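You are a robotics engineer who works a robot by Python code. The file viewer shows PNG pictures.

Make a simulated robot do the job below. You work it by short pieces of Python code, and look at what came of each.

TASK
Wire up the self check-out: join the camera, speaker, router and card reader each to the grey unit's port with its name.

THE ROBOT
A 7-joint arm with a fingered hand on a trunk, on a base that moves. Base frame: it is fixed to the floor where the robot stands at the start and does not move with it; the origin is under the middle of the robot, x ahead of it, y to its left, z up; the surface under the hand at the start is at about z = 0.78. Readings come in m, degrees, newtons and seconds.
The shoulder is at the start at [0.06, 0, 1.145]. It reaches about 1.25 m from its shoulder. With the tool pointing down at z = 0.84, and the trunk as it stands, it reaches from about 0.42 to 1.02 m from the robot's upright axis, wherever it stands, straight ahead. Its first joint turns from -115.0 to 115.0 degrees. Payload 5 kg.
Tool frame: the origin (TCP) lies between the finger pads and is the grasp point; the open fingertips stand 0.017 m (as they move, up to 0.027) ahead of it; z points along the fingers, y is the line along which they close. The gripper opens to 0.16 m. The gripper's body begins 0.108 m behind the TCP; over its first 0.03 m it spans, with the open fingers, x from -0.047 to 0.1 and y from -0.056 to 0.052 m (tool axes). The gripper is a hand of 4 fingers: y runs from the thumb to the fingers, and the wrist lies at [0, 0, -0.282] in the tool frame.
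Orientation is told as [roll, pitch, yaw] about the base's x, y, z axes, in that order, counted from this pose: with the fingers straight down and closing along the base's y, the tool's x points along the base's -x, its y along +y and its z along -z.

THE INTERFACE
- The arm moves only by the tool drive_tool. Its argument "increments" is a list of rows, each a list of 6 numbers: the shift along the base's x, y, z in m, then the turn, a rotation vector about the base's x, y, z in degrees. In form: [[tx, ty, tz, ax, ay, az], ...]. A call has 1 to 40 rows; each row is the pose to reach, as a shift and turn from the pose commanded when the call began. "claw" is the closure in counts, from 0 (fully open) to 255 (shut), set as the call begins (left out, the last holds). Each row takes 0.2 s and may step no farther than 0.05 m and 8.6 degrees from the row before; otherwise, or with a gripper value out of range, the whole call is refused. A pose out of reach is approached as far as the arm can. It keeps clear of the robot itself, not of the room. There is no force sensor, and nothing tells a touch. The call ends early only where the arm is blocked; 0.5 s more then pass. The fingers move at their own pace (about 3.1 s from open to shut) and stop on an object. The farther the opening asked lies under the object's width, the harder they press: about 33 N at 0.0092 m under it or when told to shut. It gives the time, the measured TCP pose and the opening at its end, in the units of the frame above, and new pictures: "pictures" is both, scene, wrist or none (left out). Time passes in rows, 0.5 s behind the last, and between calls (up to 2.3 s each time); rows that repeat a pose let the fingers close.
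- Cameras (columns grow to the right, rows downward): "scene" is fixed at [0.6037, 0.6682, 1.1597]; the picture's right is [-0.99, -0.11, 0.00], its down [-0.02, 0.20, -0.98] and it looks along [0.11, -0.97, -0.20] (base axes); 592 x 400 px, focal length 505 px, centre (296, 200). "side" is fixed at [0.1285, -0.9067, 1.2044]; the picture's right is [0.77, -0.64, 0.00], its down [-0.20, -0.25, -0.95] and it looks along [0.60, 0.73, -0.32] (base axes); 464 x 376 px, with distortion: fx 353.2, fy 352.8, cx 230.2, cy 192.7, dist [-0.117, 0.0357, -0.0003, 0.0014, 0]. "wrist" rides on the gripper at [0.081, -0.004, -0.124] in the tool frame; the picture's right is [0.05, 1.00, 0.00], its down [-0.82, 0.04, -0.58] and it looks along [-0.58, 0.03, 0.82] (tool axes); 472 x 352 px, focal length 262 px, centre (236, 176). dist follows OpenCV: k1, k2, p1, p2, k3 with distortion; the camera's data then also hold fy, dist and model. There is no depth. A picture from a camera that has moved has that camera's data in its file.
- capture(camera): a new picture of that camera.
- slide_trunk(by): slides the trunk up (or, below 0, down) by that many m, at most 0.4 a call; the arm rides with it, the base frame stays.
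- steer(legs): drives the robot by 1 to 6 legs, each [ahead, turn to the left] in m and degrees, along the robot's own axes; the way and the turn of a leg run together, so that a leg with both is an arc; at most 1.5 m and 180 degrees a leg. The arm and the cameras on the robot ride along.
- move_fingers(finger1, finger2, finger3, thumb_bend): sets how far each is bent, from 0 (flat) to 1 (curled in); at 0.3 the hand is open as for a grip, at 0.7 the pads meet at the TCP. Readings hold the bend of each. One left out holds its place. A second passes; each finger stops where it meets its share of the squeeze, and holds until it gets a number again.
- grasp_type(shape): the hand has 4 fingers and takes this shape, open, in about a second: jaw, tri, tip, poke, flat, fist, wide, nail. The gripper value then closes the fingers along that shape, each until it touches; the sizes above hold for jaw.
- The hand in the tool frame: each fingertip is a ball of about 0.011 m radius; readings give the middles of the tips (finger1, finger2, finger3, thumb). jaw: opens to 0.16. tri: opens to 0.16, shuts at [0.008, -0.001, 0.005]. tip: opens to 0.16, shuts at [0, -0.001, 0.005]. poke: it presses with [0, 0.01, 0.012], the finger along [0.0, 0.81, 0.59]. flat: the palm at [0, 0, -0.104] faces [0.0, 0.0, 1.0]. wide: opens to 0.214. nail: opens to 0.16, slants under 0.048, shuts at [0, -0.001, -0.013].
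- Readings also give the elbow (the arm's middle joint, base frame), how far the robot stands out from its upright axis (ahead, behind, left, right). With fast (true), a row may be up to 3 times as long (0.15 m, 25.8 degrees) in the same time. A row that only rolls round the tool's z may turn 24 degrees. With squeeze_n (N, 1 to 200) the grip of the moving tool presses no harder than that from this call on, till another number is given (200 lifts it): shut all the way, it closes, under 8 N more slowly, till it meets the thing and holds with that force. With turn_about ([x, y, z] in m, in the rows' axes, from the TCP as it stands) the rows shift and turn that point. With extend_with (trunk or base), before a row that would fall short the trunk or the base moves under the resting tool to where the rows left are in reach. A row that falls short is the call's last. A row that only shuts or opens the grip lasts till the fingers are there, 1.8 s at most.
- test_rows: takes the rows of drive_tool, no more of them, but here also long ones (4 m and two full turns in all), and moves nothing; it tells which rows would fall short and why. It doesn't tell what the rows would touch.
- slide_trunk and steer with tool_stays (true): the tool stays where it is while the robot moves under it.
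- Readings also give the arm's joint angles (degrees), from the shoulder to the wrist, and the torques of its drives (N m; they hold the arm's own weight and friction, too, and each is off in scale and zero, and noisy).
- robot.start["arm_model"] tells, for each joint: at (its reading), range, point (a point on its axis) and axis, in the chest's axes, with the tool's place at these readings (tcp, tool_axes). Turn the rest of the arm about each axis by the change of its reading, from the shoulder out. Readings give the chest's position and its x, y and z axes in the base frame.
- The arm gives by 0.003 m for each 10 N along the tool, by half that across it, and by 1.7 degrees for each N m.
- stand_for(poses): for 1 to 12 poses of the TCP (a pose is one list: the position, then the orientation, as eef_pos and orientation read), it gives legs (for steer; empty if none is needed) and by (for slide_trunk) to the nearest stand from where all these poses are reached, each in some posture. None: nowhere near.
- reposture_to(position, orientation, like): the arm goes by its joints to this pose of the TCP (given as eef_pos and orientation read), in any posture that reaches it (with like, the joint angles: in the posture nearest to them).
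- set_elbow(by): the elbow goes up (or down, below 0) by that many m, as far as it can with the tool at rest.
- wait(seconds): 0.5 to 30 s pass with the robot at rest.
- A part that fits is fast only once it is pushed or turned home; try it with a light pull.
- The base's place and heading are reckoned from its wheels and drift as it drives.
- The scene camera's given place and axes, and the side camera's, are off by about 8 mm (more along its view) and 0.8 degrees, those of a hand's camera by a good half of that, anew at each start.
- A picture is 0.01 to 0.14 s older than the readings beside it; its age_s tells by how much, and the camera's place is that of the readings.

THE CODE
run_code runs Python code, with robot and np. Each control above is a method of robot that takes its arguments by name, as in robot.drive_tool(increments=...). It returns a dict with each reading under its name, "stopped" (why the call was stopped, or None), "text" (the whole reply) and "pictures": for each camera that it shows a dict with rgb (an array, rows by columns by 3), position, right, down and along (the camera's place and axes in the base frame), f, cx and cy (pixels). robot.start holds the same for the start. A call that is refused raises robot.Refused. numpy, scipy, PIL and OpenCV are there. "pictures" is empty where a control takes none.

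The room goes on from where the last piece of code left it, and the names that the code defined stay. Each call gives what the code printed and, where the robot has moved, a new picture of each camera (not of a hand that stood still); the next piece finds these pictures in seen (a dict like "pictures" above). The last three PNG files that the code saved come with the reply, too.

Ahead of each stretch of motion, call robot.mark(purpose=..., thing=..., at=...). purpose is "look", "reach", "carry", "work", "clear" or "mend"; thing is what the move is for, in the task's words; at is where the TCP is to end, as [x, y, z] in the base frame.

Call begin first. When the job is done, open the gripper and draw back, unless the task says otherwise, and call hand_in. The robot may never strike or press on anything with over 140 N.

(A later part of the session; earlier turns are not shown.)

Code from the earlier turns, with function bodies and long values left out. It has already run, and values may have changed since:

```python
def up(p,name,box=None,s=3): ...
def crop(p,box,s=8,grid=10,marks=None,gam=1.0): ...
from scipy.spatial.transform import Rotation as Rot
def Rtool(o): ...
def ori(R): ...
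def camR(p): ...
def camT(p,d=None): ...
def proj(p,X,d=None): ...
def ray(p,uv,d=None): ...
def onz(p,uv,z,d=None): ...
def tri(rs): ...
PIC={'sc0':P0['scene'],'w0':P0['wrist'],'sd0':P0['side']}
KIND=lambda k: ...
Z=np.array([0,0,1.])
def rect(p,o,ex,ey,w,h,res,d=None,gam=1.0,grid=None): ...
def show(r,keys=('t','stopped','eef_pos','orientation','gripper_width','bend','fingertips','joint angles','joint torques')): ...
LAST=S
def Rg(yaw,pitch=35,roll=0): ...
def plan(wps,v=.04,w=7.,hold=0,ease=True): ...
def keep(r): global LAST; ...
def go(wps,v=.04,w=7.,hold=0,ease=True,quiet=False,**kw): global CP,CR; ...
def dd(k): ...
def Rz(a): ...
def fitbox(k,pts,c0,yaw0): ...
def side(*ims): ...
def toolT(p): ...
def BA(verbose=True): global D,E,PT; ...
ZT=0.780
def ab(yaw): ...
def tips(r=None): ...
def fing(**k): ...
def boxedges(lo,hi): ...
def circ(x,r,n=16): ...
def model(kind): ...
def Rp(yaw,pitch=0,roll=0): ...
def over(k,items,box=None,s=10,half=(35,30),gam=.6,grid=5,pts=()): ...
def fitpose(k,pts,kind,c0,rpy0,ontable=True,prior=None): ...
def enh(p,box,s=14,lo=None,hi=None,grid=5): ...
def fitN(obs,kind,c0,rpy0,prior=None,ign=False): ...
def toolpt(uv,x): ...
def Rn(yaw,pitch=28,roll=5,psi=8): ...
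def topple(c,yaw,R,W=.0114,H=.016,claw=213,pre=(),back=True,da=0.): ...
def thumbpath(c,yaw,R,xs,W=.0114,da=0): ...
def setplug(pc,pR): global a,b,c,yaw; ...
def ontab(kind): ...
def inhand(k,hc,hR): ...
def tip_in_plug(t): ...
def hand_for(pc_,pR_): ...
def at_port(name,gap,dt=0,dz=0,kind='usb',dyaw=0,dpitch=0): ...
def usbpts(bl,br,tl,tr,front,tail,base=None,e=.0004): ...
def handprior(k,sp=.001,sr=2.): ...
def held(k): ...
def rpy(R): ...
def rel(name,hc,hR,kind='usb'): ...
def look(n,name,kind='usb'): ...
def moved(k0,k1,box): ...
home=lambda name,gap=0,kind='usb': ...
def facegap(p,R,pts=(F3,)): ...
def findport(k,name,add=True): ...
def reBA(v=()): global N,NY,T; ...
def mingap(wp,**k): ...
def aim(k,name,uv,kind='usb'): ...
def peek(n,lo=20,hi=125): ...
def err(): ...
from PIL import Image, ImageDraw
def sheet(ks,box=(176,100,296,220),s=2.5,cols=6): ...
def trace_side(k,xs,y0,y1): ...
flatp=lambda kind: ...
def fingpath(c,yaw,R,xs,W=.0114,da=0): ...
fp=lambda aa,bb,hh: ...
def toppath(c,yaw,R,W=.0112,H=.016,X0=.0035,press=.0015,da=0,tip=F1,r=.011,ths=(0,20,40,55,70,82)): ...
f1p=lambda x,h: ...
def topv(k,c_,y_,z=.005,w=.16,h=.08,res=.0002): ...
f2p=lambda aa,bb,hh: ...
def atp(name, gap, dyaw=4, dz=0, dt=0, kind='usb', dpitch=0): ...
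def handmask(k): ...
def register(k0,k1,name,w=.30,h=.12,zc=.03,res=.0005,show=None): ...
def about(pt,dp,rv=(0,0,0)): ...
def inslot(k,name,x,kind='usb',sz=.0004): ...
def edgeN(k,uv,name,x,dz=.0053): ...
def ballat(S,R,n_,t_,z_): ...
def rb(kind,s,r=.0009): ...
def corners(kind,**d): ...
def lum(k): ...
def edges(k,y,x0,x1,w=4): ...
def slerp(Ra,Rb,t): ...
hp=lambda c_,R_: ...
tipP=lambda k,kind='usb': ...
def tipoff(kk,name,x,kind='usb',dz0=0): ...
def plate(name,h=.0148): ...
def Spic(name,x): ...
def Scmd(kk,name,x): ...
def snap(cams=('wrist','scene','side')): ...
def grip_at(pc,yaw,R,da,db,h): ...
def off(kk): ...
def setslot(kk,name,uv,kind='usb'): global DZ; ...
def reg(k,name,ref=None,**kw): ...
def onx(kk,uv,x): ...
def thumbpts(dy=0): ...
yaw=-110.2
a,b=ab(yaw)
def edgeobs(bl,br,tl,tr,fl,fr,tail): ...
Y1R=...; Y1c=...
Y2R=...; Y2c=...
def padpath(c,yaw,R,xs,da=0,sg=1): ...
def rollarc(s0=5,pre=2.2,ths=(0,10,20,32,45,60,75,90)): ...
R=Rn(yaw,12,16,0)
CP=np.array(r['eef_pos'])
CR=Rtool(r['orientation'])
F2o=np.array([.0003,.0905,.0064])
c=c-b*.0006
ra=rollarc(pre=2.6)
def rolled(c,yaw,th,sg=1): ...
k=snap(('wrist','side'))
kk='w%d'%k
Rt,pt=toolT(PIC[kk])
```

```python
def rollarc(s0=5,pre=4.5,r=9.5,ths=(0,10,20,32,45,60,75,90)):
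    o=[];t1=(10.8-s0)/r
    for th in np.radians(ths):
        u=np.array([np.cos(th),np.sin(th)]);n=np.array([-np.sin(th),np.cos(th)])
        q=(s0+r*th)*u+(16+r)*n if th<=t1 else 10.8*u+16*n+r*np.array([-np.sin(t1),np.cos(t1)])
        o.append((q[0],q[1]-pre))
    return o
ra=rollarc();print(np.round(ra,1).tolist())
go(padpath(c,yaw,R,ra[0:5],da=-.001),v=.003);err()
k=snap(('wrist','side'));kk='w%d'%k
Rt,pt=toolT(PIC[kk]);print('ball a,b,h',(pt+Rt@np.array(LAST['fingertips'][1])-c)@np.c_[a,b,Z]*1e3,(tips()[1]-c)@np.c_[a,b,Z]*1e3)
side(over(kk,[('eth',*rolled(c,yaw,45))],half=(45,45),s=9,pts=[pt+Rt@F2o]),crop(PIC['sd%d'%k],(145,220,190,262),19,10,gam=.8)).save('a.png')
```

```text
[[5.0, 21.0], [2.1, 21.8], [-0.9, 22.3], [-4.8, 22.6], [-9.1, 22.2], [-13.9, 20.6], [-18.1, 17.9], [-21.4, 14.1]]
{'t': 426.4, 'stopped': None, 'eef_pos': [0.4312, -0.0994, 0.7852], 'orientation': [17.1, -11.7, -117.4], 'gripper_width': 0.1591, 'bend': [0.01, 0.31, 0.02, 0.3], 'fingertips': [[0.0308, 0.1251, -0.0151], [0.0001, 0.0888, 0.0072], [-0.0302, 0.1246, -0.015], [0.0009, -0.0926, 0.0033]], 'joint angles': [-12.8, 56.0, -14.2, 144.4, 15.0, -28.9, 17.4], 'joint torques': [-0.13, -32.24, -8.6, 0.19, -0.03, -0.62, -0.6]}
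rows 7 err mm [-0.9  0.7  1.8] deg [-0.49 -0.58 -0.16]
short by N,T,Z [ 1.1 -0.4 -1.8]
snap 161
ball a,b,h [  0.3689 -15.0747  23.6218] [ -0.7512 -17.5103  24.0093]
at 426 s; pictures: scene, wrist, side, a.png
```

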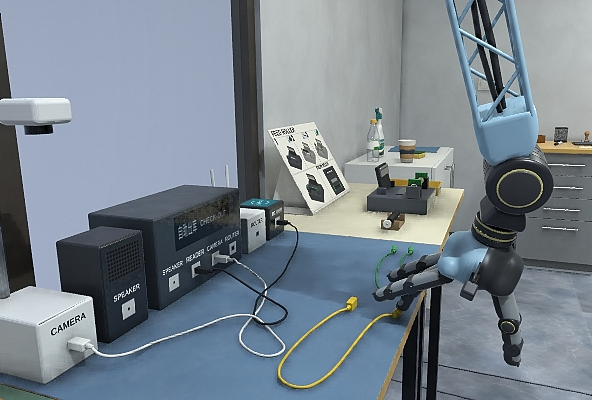

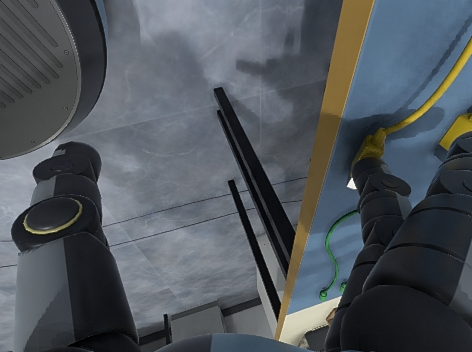

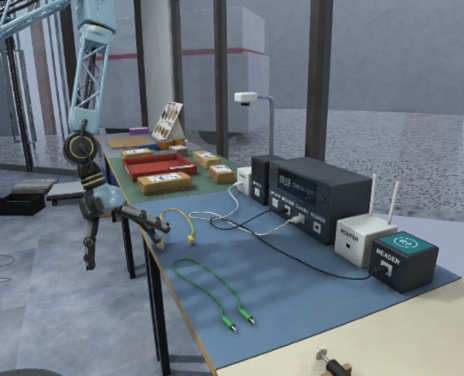

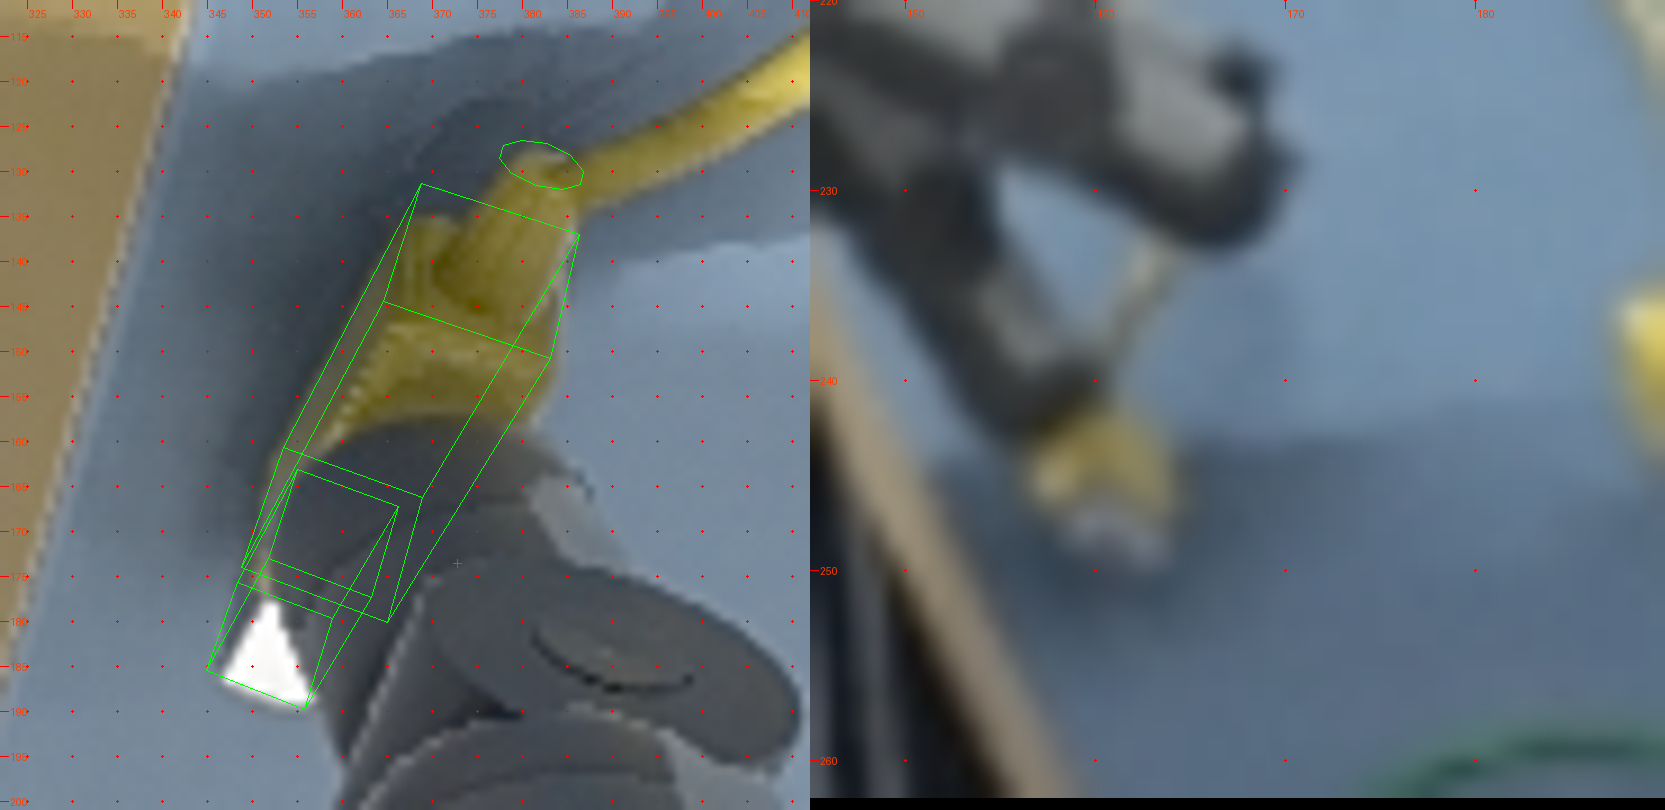

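```python
go(padpath(c,yaw,R,[(-13.6,21.2),(-17.6,19),(-20.4,16)],da=-.001),v=.003);err()
k=snap(('wrist','side'));kk='w%d'%k
Rt,pt=toolT(PIC[kk]);print('ball a,b,h',(pt+Rt@np.array(LAST['fingertips'][1])-c)@np.c_[a,b,Z]*1e3,(tips()[1]-c)@np.c_[a,b,Z]*1e3)
side(over(kk,[('eth',*rolled(c,yaw,90))],half=(45,45),s=9,pts=[pt+Rt@F2o]),crop(PIC['sd%d'%k],(140,222,185,264),19,10,gam=.8)).save('a.png')
```

```text
{'t': 428.1, 'stopped': None, 'eef_pos': [0.4204, -0.0959, 0.7789], 'orientation': [16.9, -11.7, -117.0], 'gripper_width': 0.1601, 'bend': [0.01, 0.3, 0.02, 0.3], 'fingertips': [[0.0308, 0.1251, -0.0151], [0.0009, 0.0893, 0.007], [-0.0302, 0.1246, -0.015], [0.0009, -0.0926, 0.0033]], 'joint angles': [-12.8, 57.3, -13.3, 145.2, 15.1, -30.8, 18.0], 'joint torques': [1.02, -33.01, -10.0, 0.83, 0.21, -0.58, -0.53]}
rows 6 err mm [-1.4 -0.3  1.8] deg [-0.4  -0.41  0.2 ]
short by N,T,Z [ 1.2  0.7 -1.8]
snap 162
ball a,b,h [  1.6983 -26.7454  17.4558] [ -0.9773 -28.2657  17.5793]
at 428 s; pictures: scene, wrist, side, a.png
```

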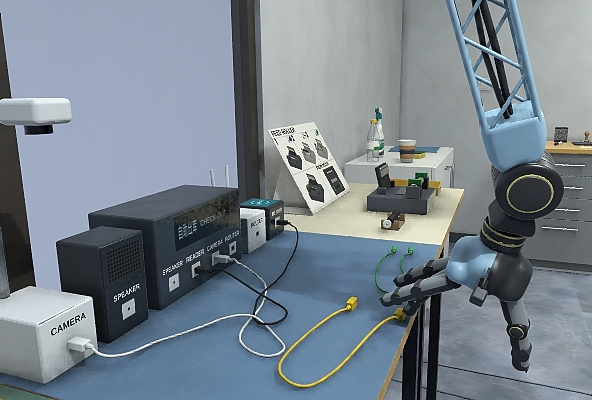

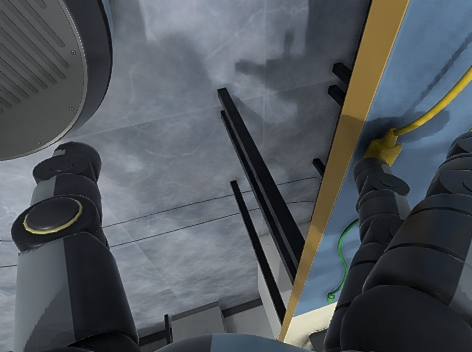

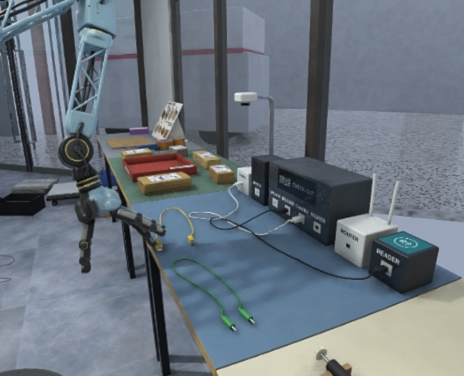

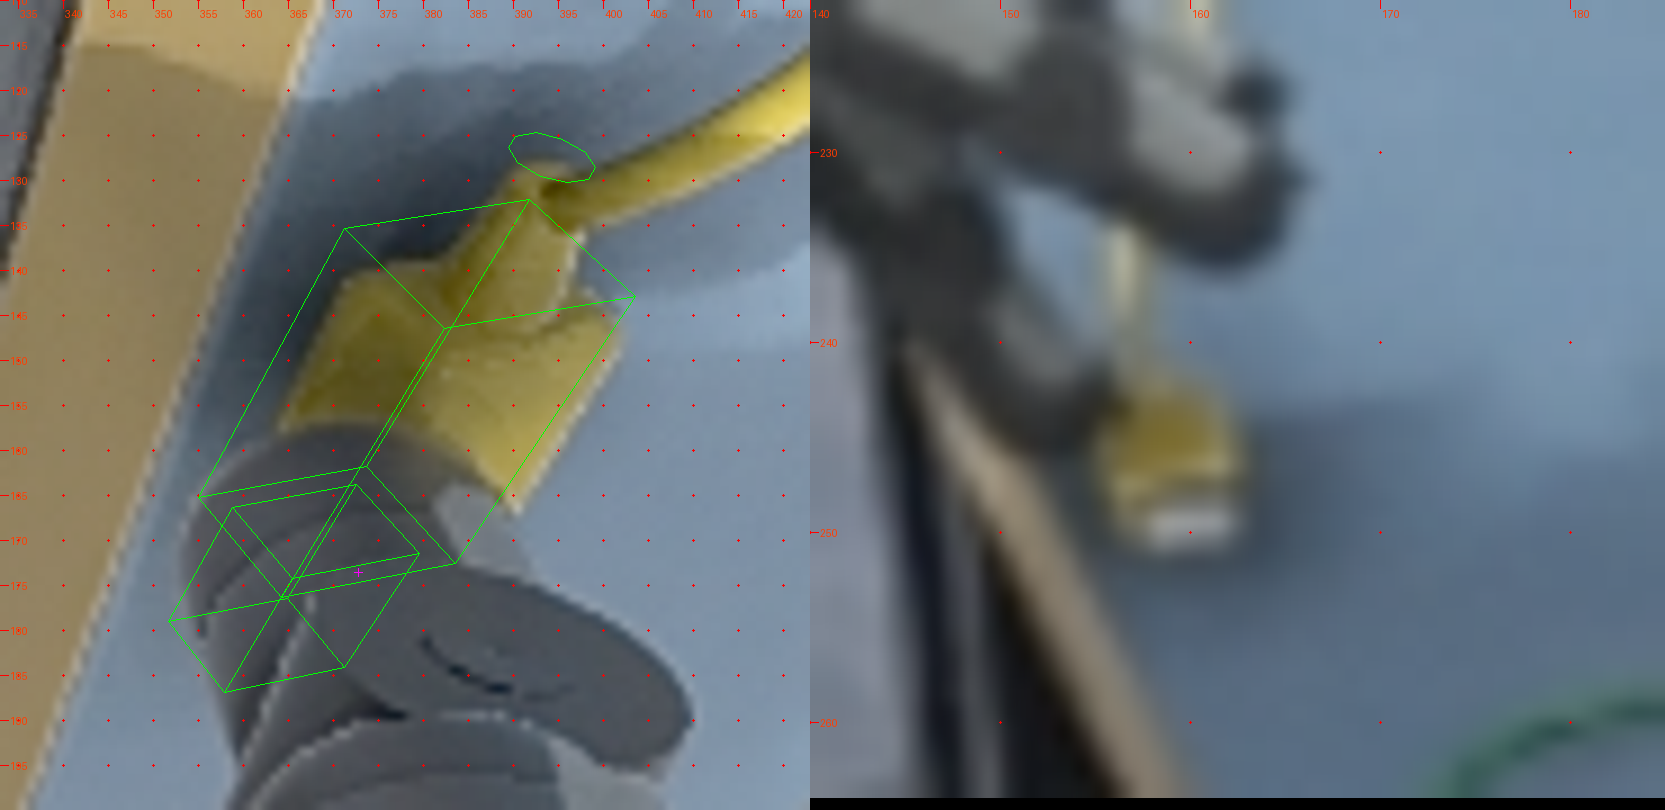

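```python
cY2,yawY2=c.copy(),yaw
up_=padpath(c,yaw,R,[(-20.4,30)],da=-.001)[0]
setplug(Y1c,Y1R);R=Rn(yaw,12,16,0)
hv=padpath(c,yaw,R,[(5,38)],da=-.001,sg=-1)[0]
robot.mark(purpose='reach',thing='inner yellow network plug, to lay it flat',at=hv[0].round(4).tolist())
go([up_,((up_[0]+hv[0])/2+Z*.012,slerp(CR,R,.5)),hv],v=[.007,.02,.02],hold=0)
k=snap();kk='w%d'%k
over(kk,[('eth',*rolled(cY2,yawY2,90)),('eth',Y1c,Y1R)],(200,70,420,220),7).save('a.png')
crop(PIC['sd%d'%k],(140,215,210,264),16,10,gam=.8).save('b.png')
```

```text
{'t': 430.4, 'stopped': None, 'eef_pos': [0.5166, -0.1403, 0.7987], 'orientation': [16.1, -11.5, -113.2], 'gripper_width': 0.1601, 'bend': [0.01, 0.3, 0.02, 0.3], 'fingertips': [[0.0308, 0.1251, -0.0151], [0.0009, 0.0893, 0.007], [-0.0302, 0.1246, -0.015], [0.0009, -0.0926, 0.0033]], 'joint angles': [-8.4, 52.7, -17.3, 135.2, 9.0, -17.9, 11.8], 'joint torques': [0.65, -36.31, -10.07, -2.25, 0.25, -1.03, -0.45]}
rows 9 err mm [ 0.6 -1.3 -0.4] deg [ 0.12  0.2  -0.1 ]
snap 163
at 430 s; pictures: scene, wrist, side, a.png, b.png
```

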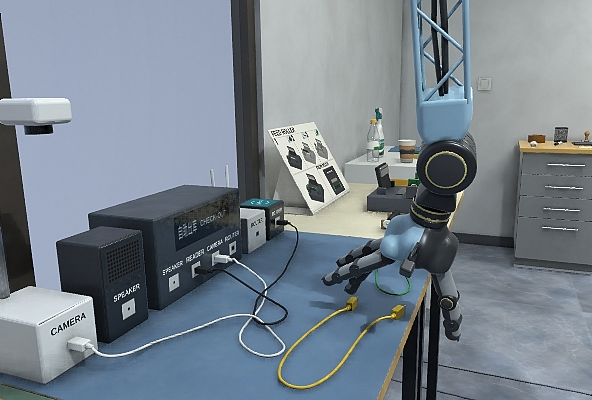

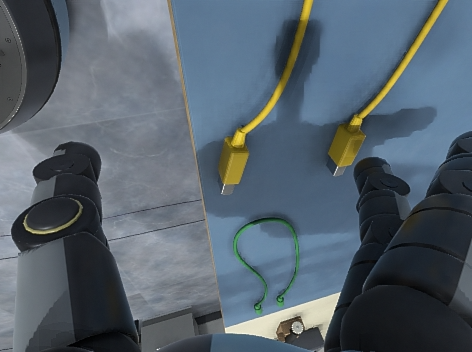

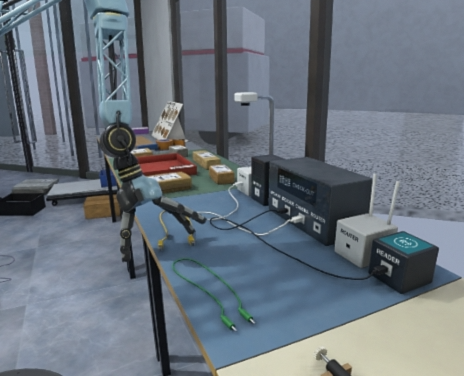

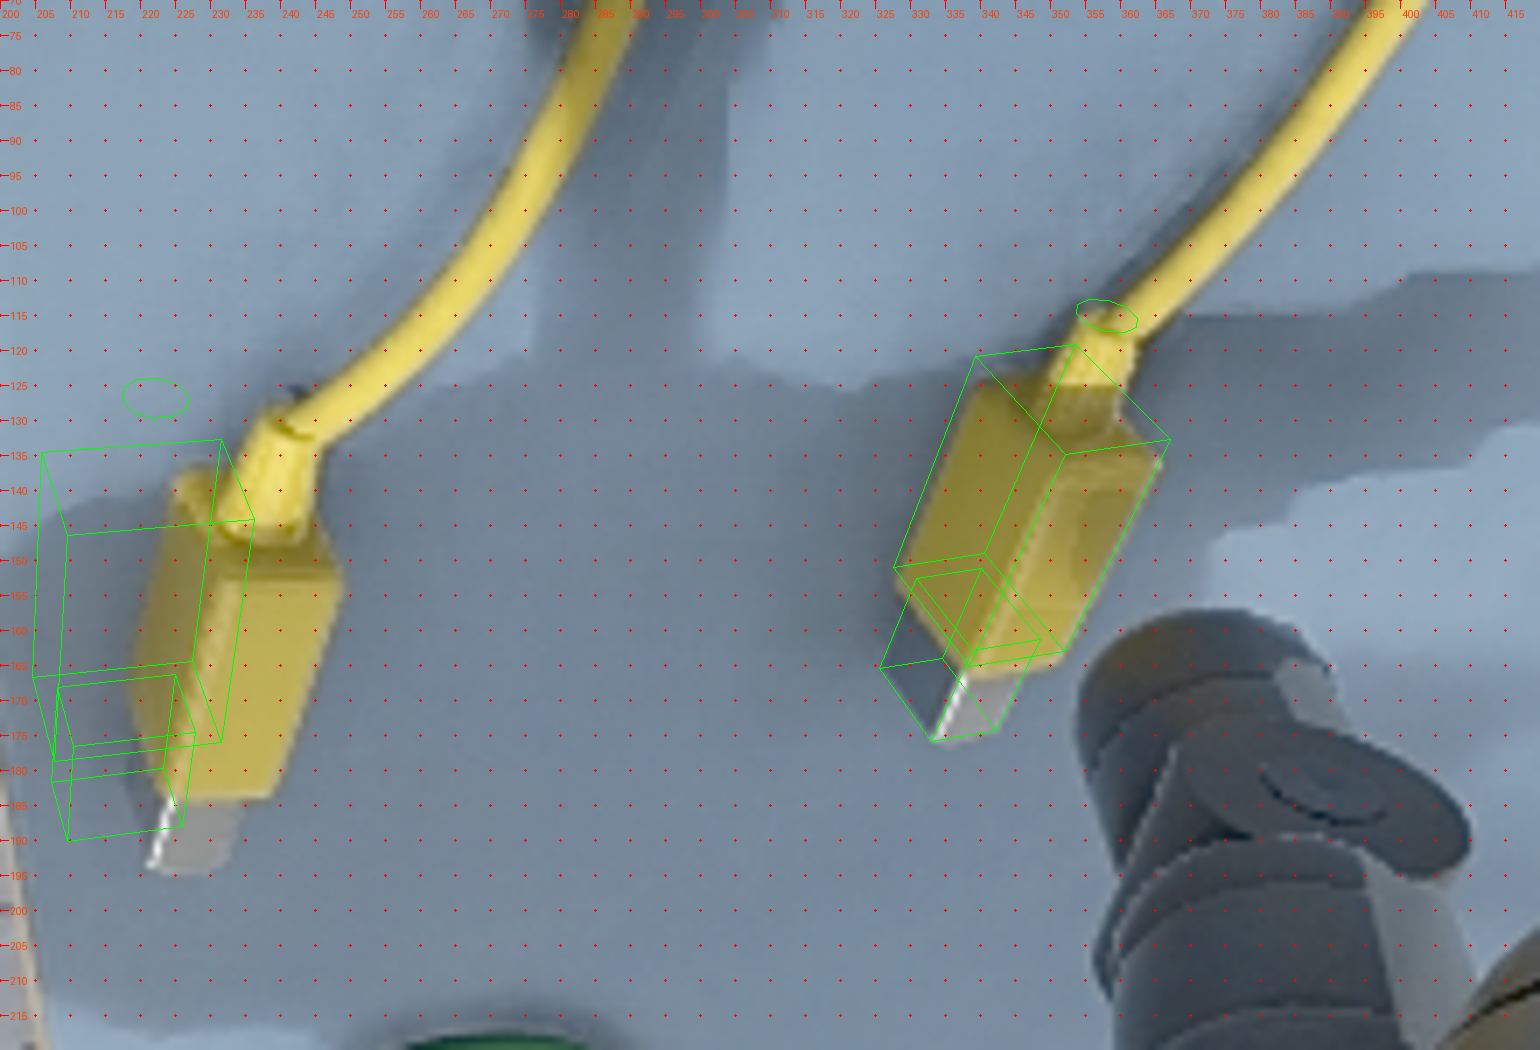

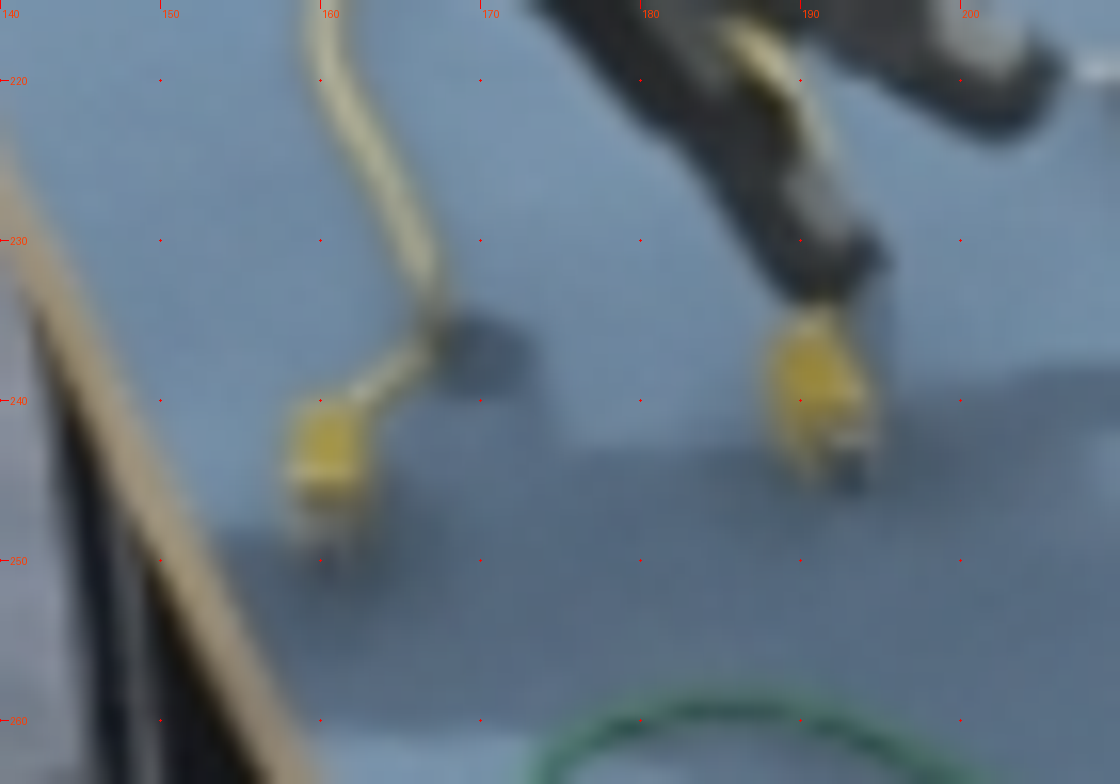

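```python
d1=np.abs(lum('sc110')-lum('sc163')*lum('sc110').mean()/lum('sc163').mean())
side(crop(PIC['sc110'],(60,300,260,380),4,0),crop(PIC['sc163'],(60,300,260,380),4,0)).save('a.png')
for x_ in(100,120,160,200):print([round(float((lambda g:(np.clip(g-np.median(g),0,None)**2*np.arange(len(g))).sum()/(np.clip(g-np.median(g),0,None)**2).sum())(lum(k_)[315:365,x_])),2) for k_ in('sc110','sc124','sc154','sc163')])
kk='w163'
Y1c,Y1R=fitN({kk:edgeobs((339.5,124),None,(351.5,137),(366.5,135),(337.5,167),(351.5,164.8),(357.5,116.5))},'eth',Y1c,[yaw,0,90],prior=flatp('eth'))
print(off(kk)*1e3)
o=np.array([.66,-.15,ZT+.003])
Image.fromarray(rect(PIC['sc163'],o,np.array([0,-1,0.]),np.array([-1,0,0.]),.5,.36,.0005,dd('sc163'),grid=.02)).save('b.png')
```

```text
[39.54, 39.59, 39.53, 39.52]
[39.77, 39.52, 39.54, 39.57]
[26.77, 25.23, 26.27, 25.25]
[18.0, 11.93, 12.09, 11.91]
[   0.5977   -0.1724    0.7886 -110.6317   -1.6598   91.0117] sd [0.3 0.4 0.3 0.8 0.7 0.9] [-0.8 -0.3  0.3 -0.3  0.1  0.1  1.5 -1.2 -1.3 -0.5  0.1  1.7  0.4  1.4 -0.9]
[ 0.2517  1.0206 -1.0096]
at 430 s; pictures: a.png, b.png
```

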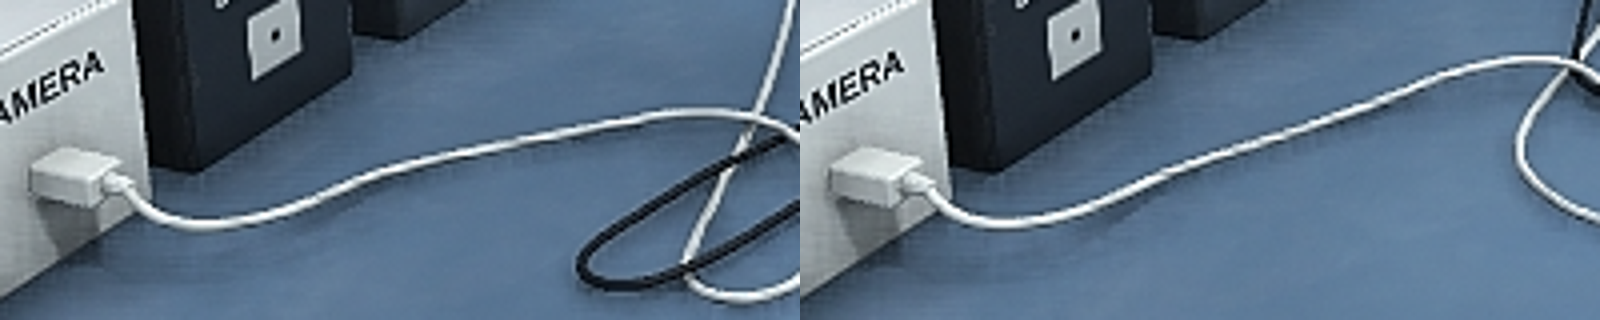

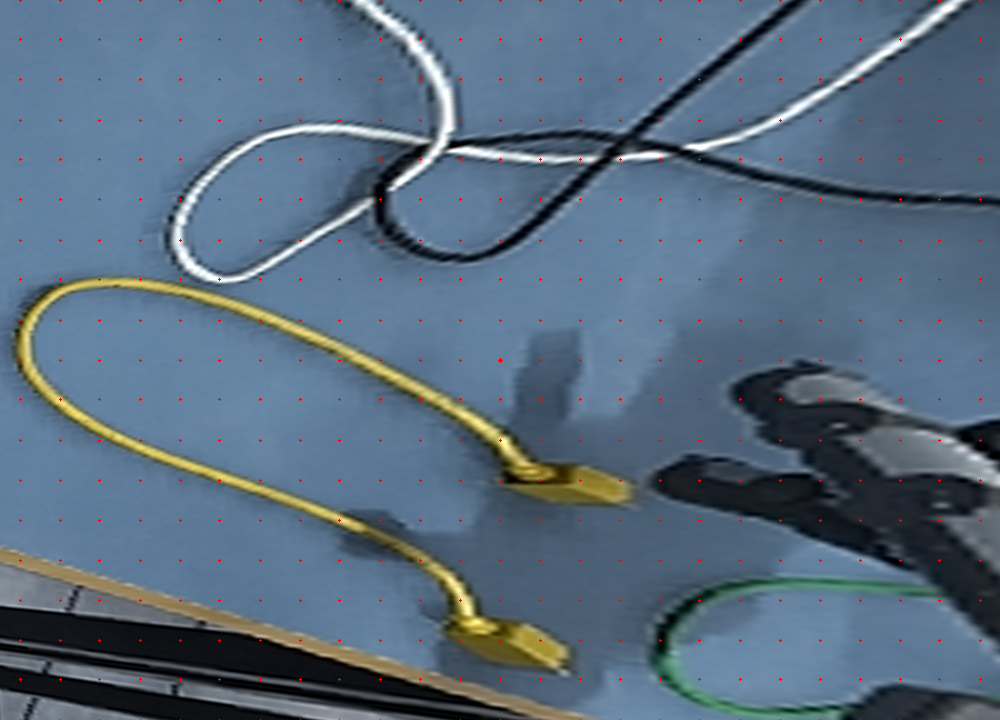

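```python
setplug(np.array([.598,-.1715,0]),Rp(-110.2));R=Rn(yaw,12,16,0)
ra=[(6,30),(6,21.2),(3.1,22),(0.1,22.4),(-3.8,22.7),(-8.3,22.4),(-13,21.2),(-17.2,19),(-20.2,16.2)]
pth=padpath(c,yaw,R,ra,da=-.001)
robot.mark(purpose='work',thing='lay the inner yellow network plug flat',at=pth[-1][0].round(4).tolist())
go(pth,v=[.006,.004]+[.003]*7);err()
k=snap(('wrist','side'));kk='w%d'%k
Rt,pt=toolT(PIC[kk]);print('ball a,b,h',(pt+Rt@np.array(LAST['fingertips'][1])-c)@np.c_[a,b,Z]*1e3,(tips()[1]-c)@np.c_[a,b,Z]*1e3)
side(over(kk,[('eth',*rolled(c,yaw,90))],half=(45,45),s=9,pts=[pt+Rt@F2o]),crop(PIC['sd%d'%k],(163,218,208,260),19,10,gam=.8)).save('a.png')
```

```text
{'t': 433.8, 'stopped': None, 'eef_pos': [0.4917, -0.1306, 0.7787], 'orientation': [17.0, -11.3, -114.0], 'gripper_width': 0.1595, 'bend': [0.01, 0.31, 0.02, 0.3], 'fingertips': [[0.0308, 0.1251, -0.0151], [0.0, 0.0886, 0.007], [-0.0302, 0.1246, -0.015], [0.0009, -0.0926, 0.0033]], 'joint angles': [-8.8, 55.8, -15.8, 137.5, 10.4, -23.7, 13.3], 'joint torques': [0.97, -33.93, -9.9, -2.25, -0.17, -0.85, -0.64]}
rows 15 err mm [ 0.5 -0.6  1.4] deg [-0.05 -0.69 -0.32]
short by N,T,Z [-0.6  0.4 -1.4]
snap 164
ball a,b,h [  1.6342 -26.4023  17.3075] [  0.3159 -27.0506  17.5376]
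at 434 s; pictures: scene, wrist, side, a.png
```

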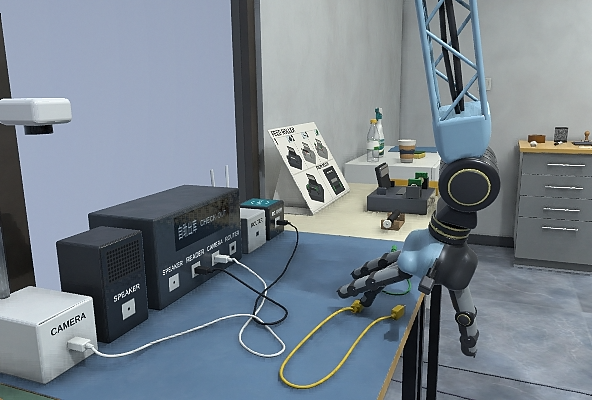

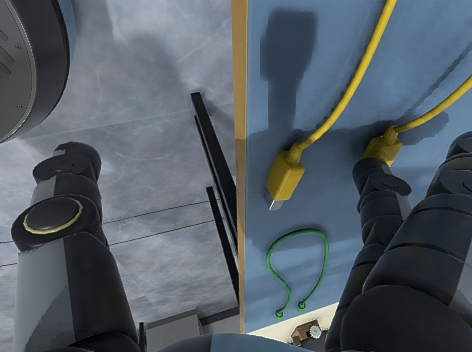

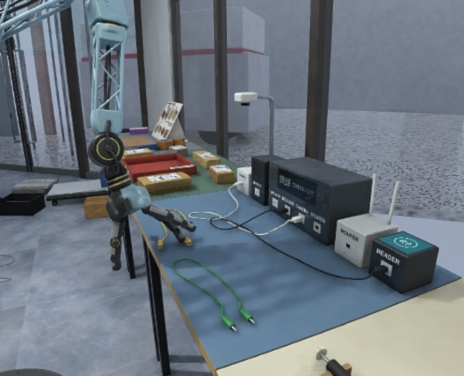

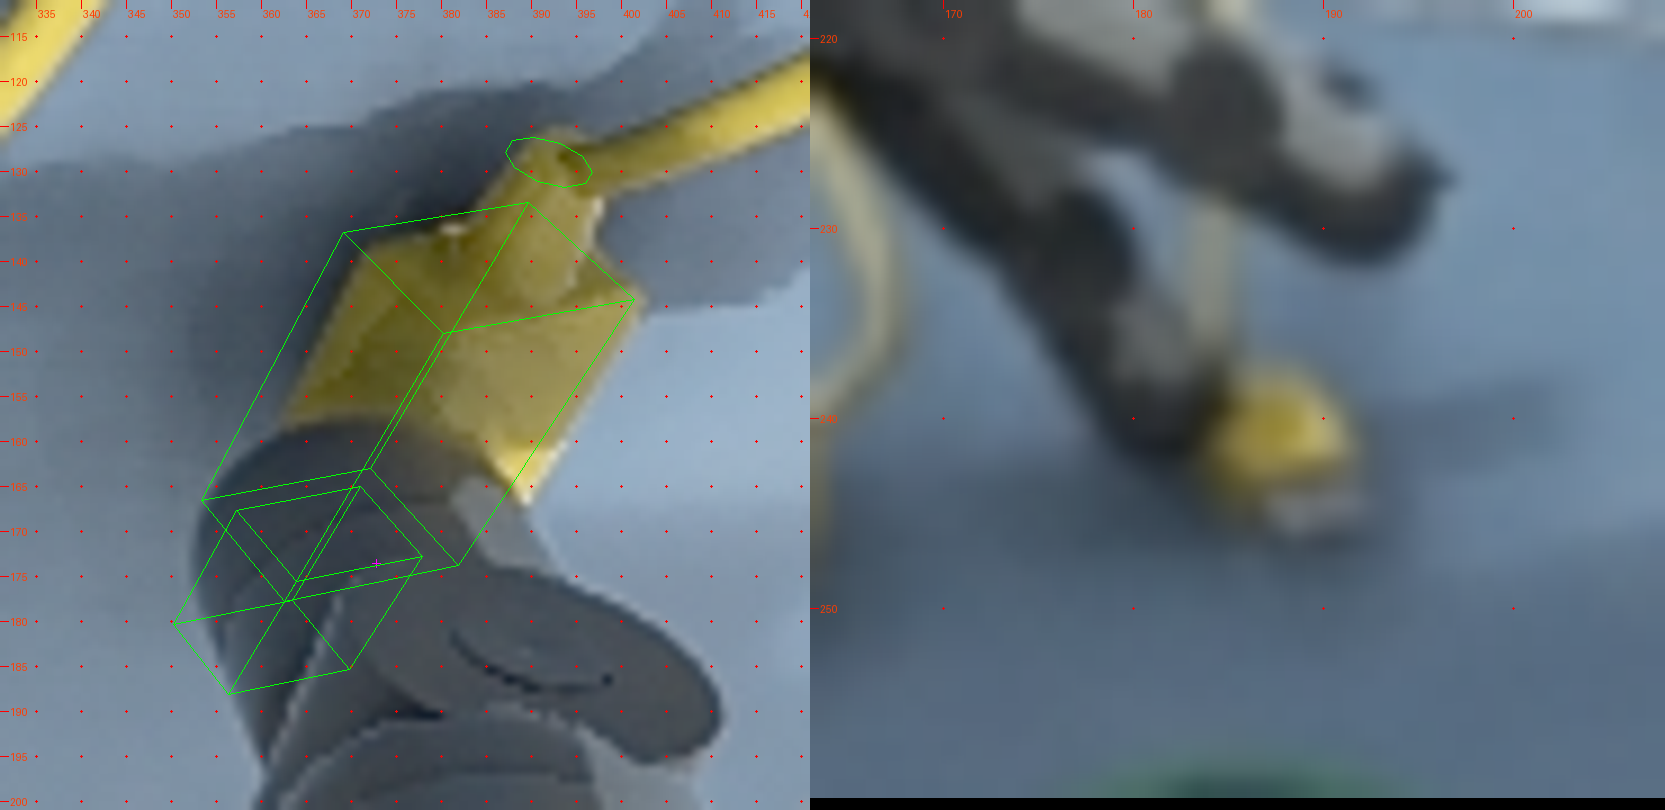

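```python
P_=CP.copy()
go([(P_+b*.005+Z*.0007,CR),(P_+b*.020-a*.004+Z*.0007,CR)],v=.004);err()
k=snap(('wrist','side'));kk='w%d'%k
Rt,pt=toolT(PIC[kk]);print('ball a,b,h',(pt+Rt@np.array(LAST['fingertips'][1])-c)@np.c_[a,b,Z]*1e3,(tips()[1]-c)@np.c_[a,b,Z]*1e3)
side(over(kk,[('eth',*rolled(c+b*.018-a*.004,yaw,90))],half=(55,55),s=7,pts=[pt+Rt@F2o]),crop(PIC['sd%d'%k],(170,215,215,257),18,10,gam=.8)).save('a.png')
```

```text
{'t': 435.8, 'stopped': None, 'eef_pos': [0.51, -0.1331, 0.7782], 'orientation': [16.6, -11.5, -113.9], 'gripper_width': 0.1598, 'bend': [0.01, 0.3, 0.02, 0.3], 'fingertips': [[0.0308, 0.1251, -0.0151], [0.0003, 0.09, 0.007], [-0.0302, 0.1246, -0.015], [0.0009, -0.0926, 0.0033]], 'joint angles': [-8.8, 55.5, -16.3, 134.9, 10.3, -20.5, 12.7], 'joint torques': [0.21, -35.73, -9.06, -1.83, 0.12, -1.07, -0.38]}
rows 7 err mm [-1.4  0.1  0.2] deg [-0.08 -0.25 -0.29]
short by N,T,Z [ 1.3  0.3 -0.2]
snap 165
ball a,b,h [-3.6412 -5.8683 16.1367] [-4.0312 -7.5185 16.7624]
at 436 s; pictures: scene, wrist, side, a.png
```

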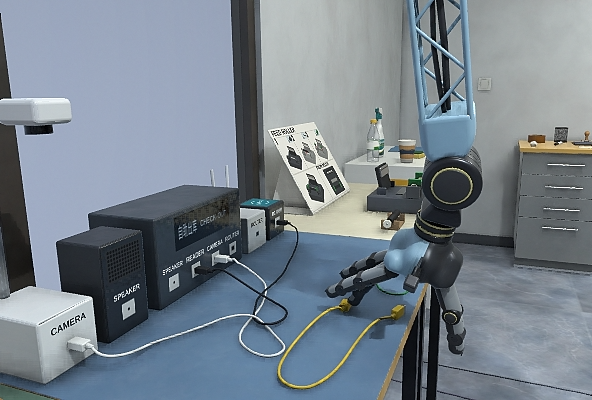

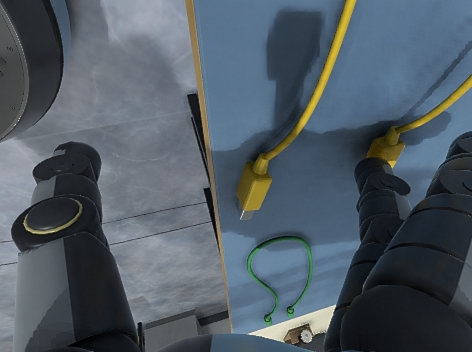

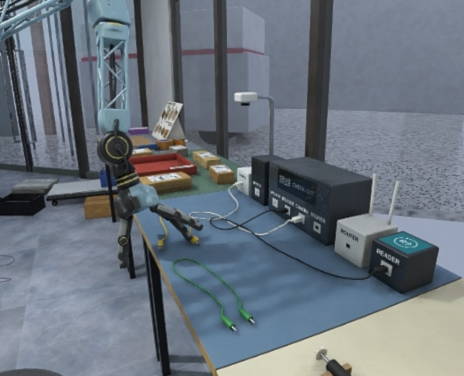

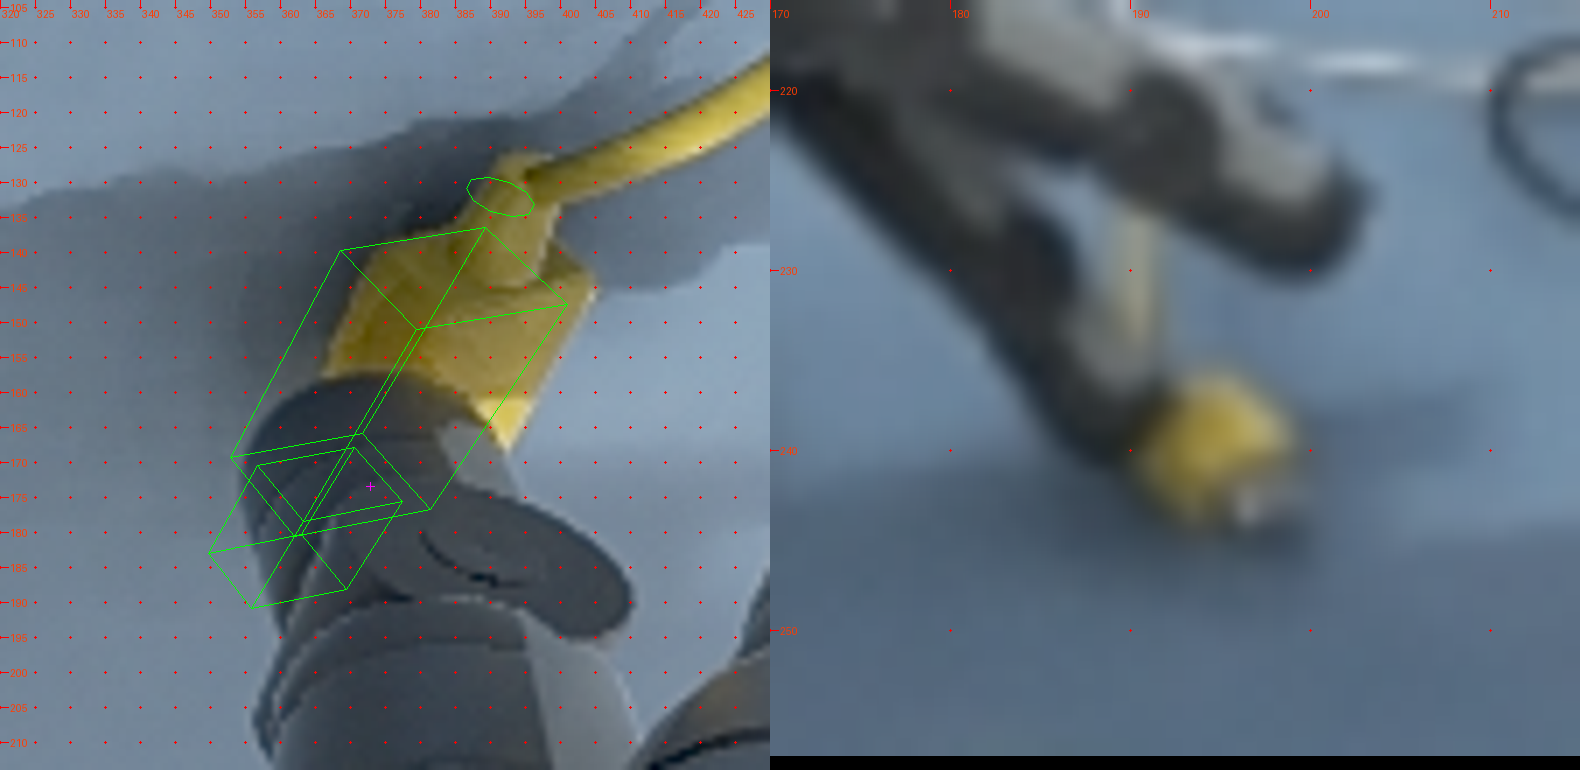

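```python
P_=CP.copy()
go([(P_+b*.020-a*.005-Z*.0003,CR)],v=.004);err()
k0=snap(('wrist','side'))
go([(CP+Z*.008,CR),(CP+Z*.02+b*.004,CR)],v=[.003,.008],hold=0)
k=snap()
c1=c+b*.040-a*.009
side(*[over('w%d'%k_,[('eth',*rolled(c1,yaw,90))],half=(55,55),s=7) for k_ in(k0,k)]).save('a.png')
side(*[crop(PIC['sd%d'%k_],(178,213,223,255),18,10,gam=.8) for k_ in(k0,k)]).save('b.png')
```

```text
{'t': 437.4, 'stopped': None, 'eef_pos': [0.5307, -0.1355, 0.7784], 'orientation': [16.7, -11.5, -113.9], 'gripper_width': 0.1598, 'bend': [0.01, 0.3, 0.02, 0.3], 'fingertips': [[0.0308, 0.1251, -0.0151], [0.0003, 0.0908, 0.0053], [-0.0302, 0.1246, -0.015], [0.0009, -0.0926, 0.0033]], 'joint angles': [-9.0, 55.5, -16.8, 132.4, 10.5, -17.9, 12.4], 'joint torques': [0.71, -36.52, -10.28, -2.29, 0.18, -1.05, -0.57]}
rows 7 err mm [-1.2 -0.1  0.7] deg [-0.12 -0.34 -0.27]
short by N,T,Z [ 1.1  0.4 -0.7]
snap 166
{'t': 438.9, 'stopped': None, 'eef_pos': [0.5352, -0.137, 0.7991], 'orientation': [16.3, -11.5, -113.7], 'gripper_width': 0.16, 'bend': [0.01, 0.3, 0.02, 0.3], 'fingertips': [[0.0308, 0.1251, -0.0151], [0.0003, 0.0902, 0.006], [-0.0302, 0.1246, -0.015], [0.0009, -0.0926, 0.0033]], 'joint angles': [-9.3, 52.9, -17.6, 132.8, 10.2, -15.4, 11.8], 'joint torques': [0.57, -35.78, -10.47, -3.16, 0.09, -1.0, -0.53]}
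rows 6 err mm [-0.4 -0.2  1.4] deg [ 0.04  0.02 -0.15]
snap 167
at 439 s; pictures: scene, wrist, side, a.png, b.png
```

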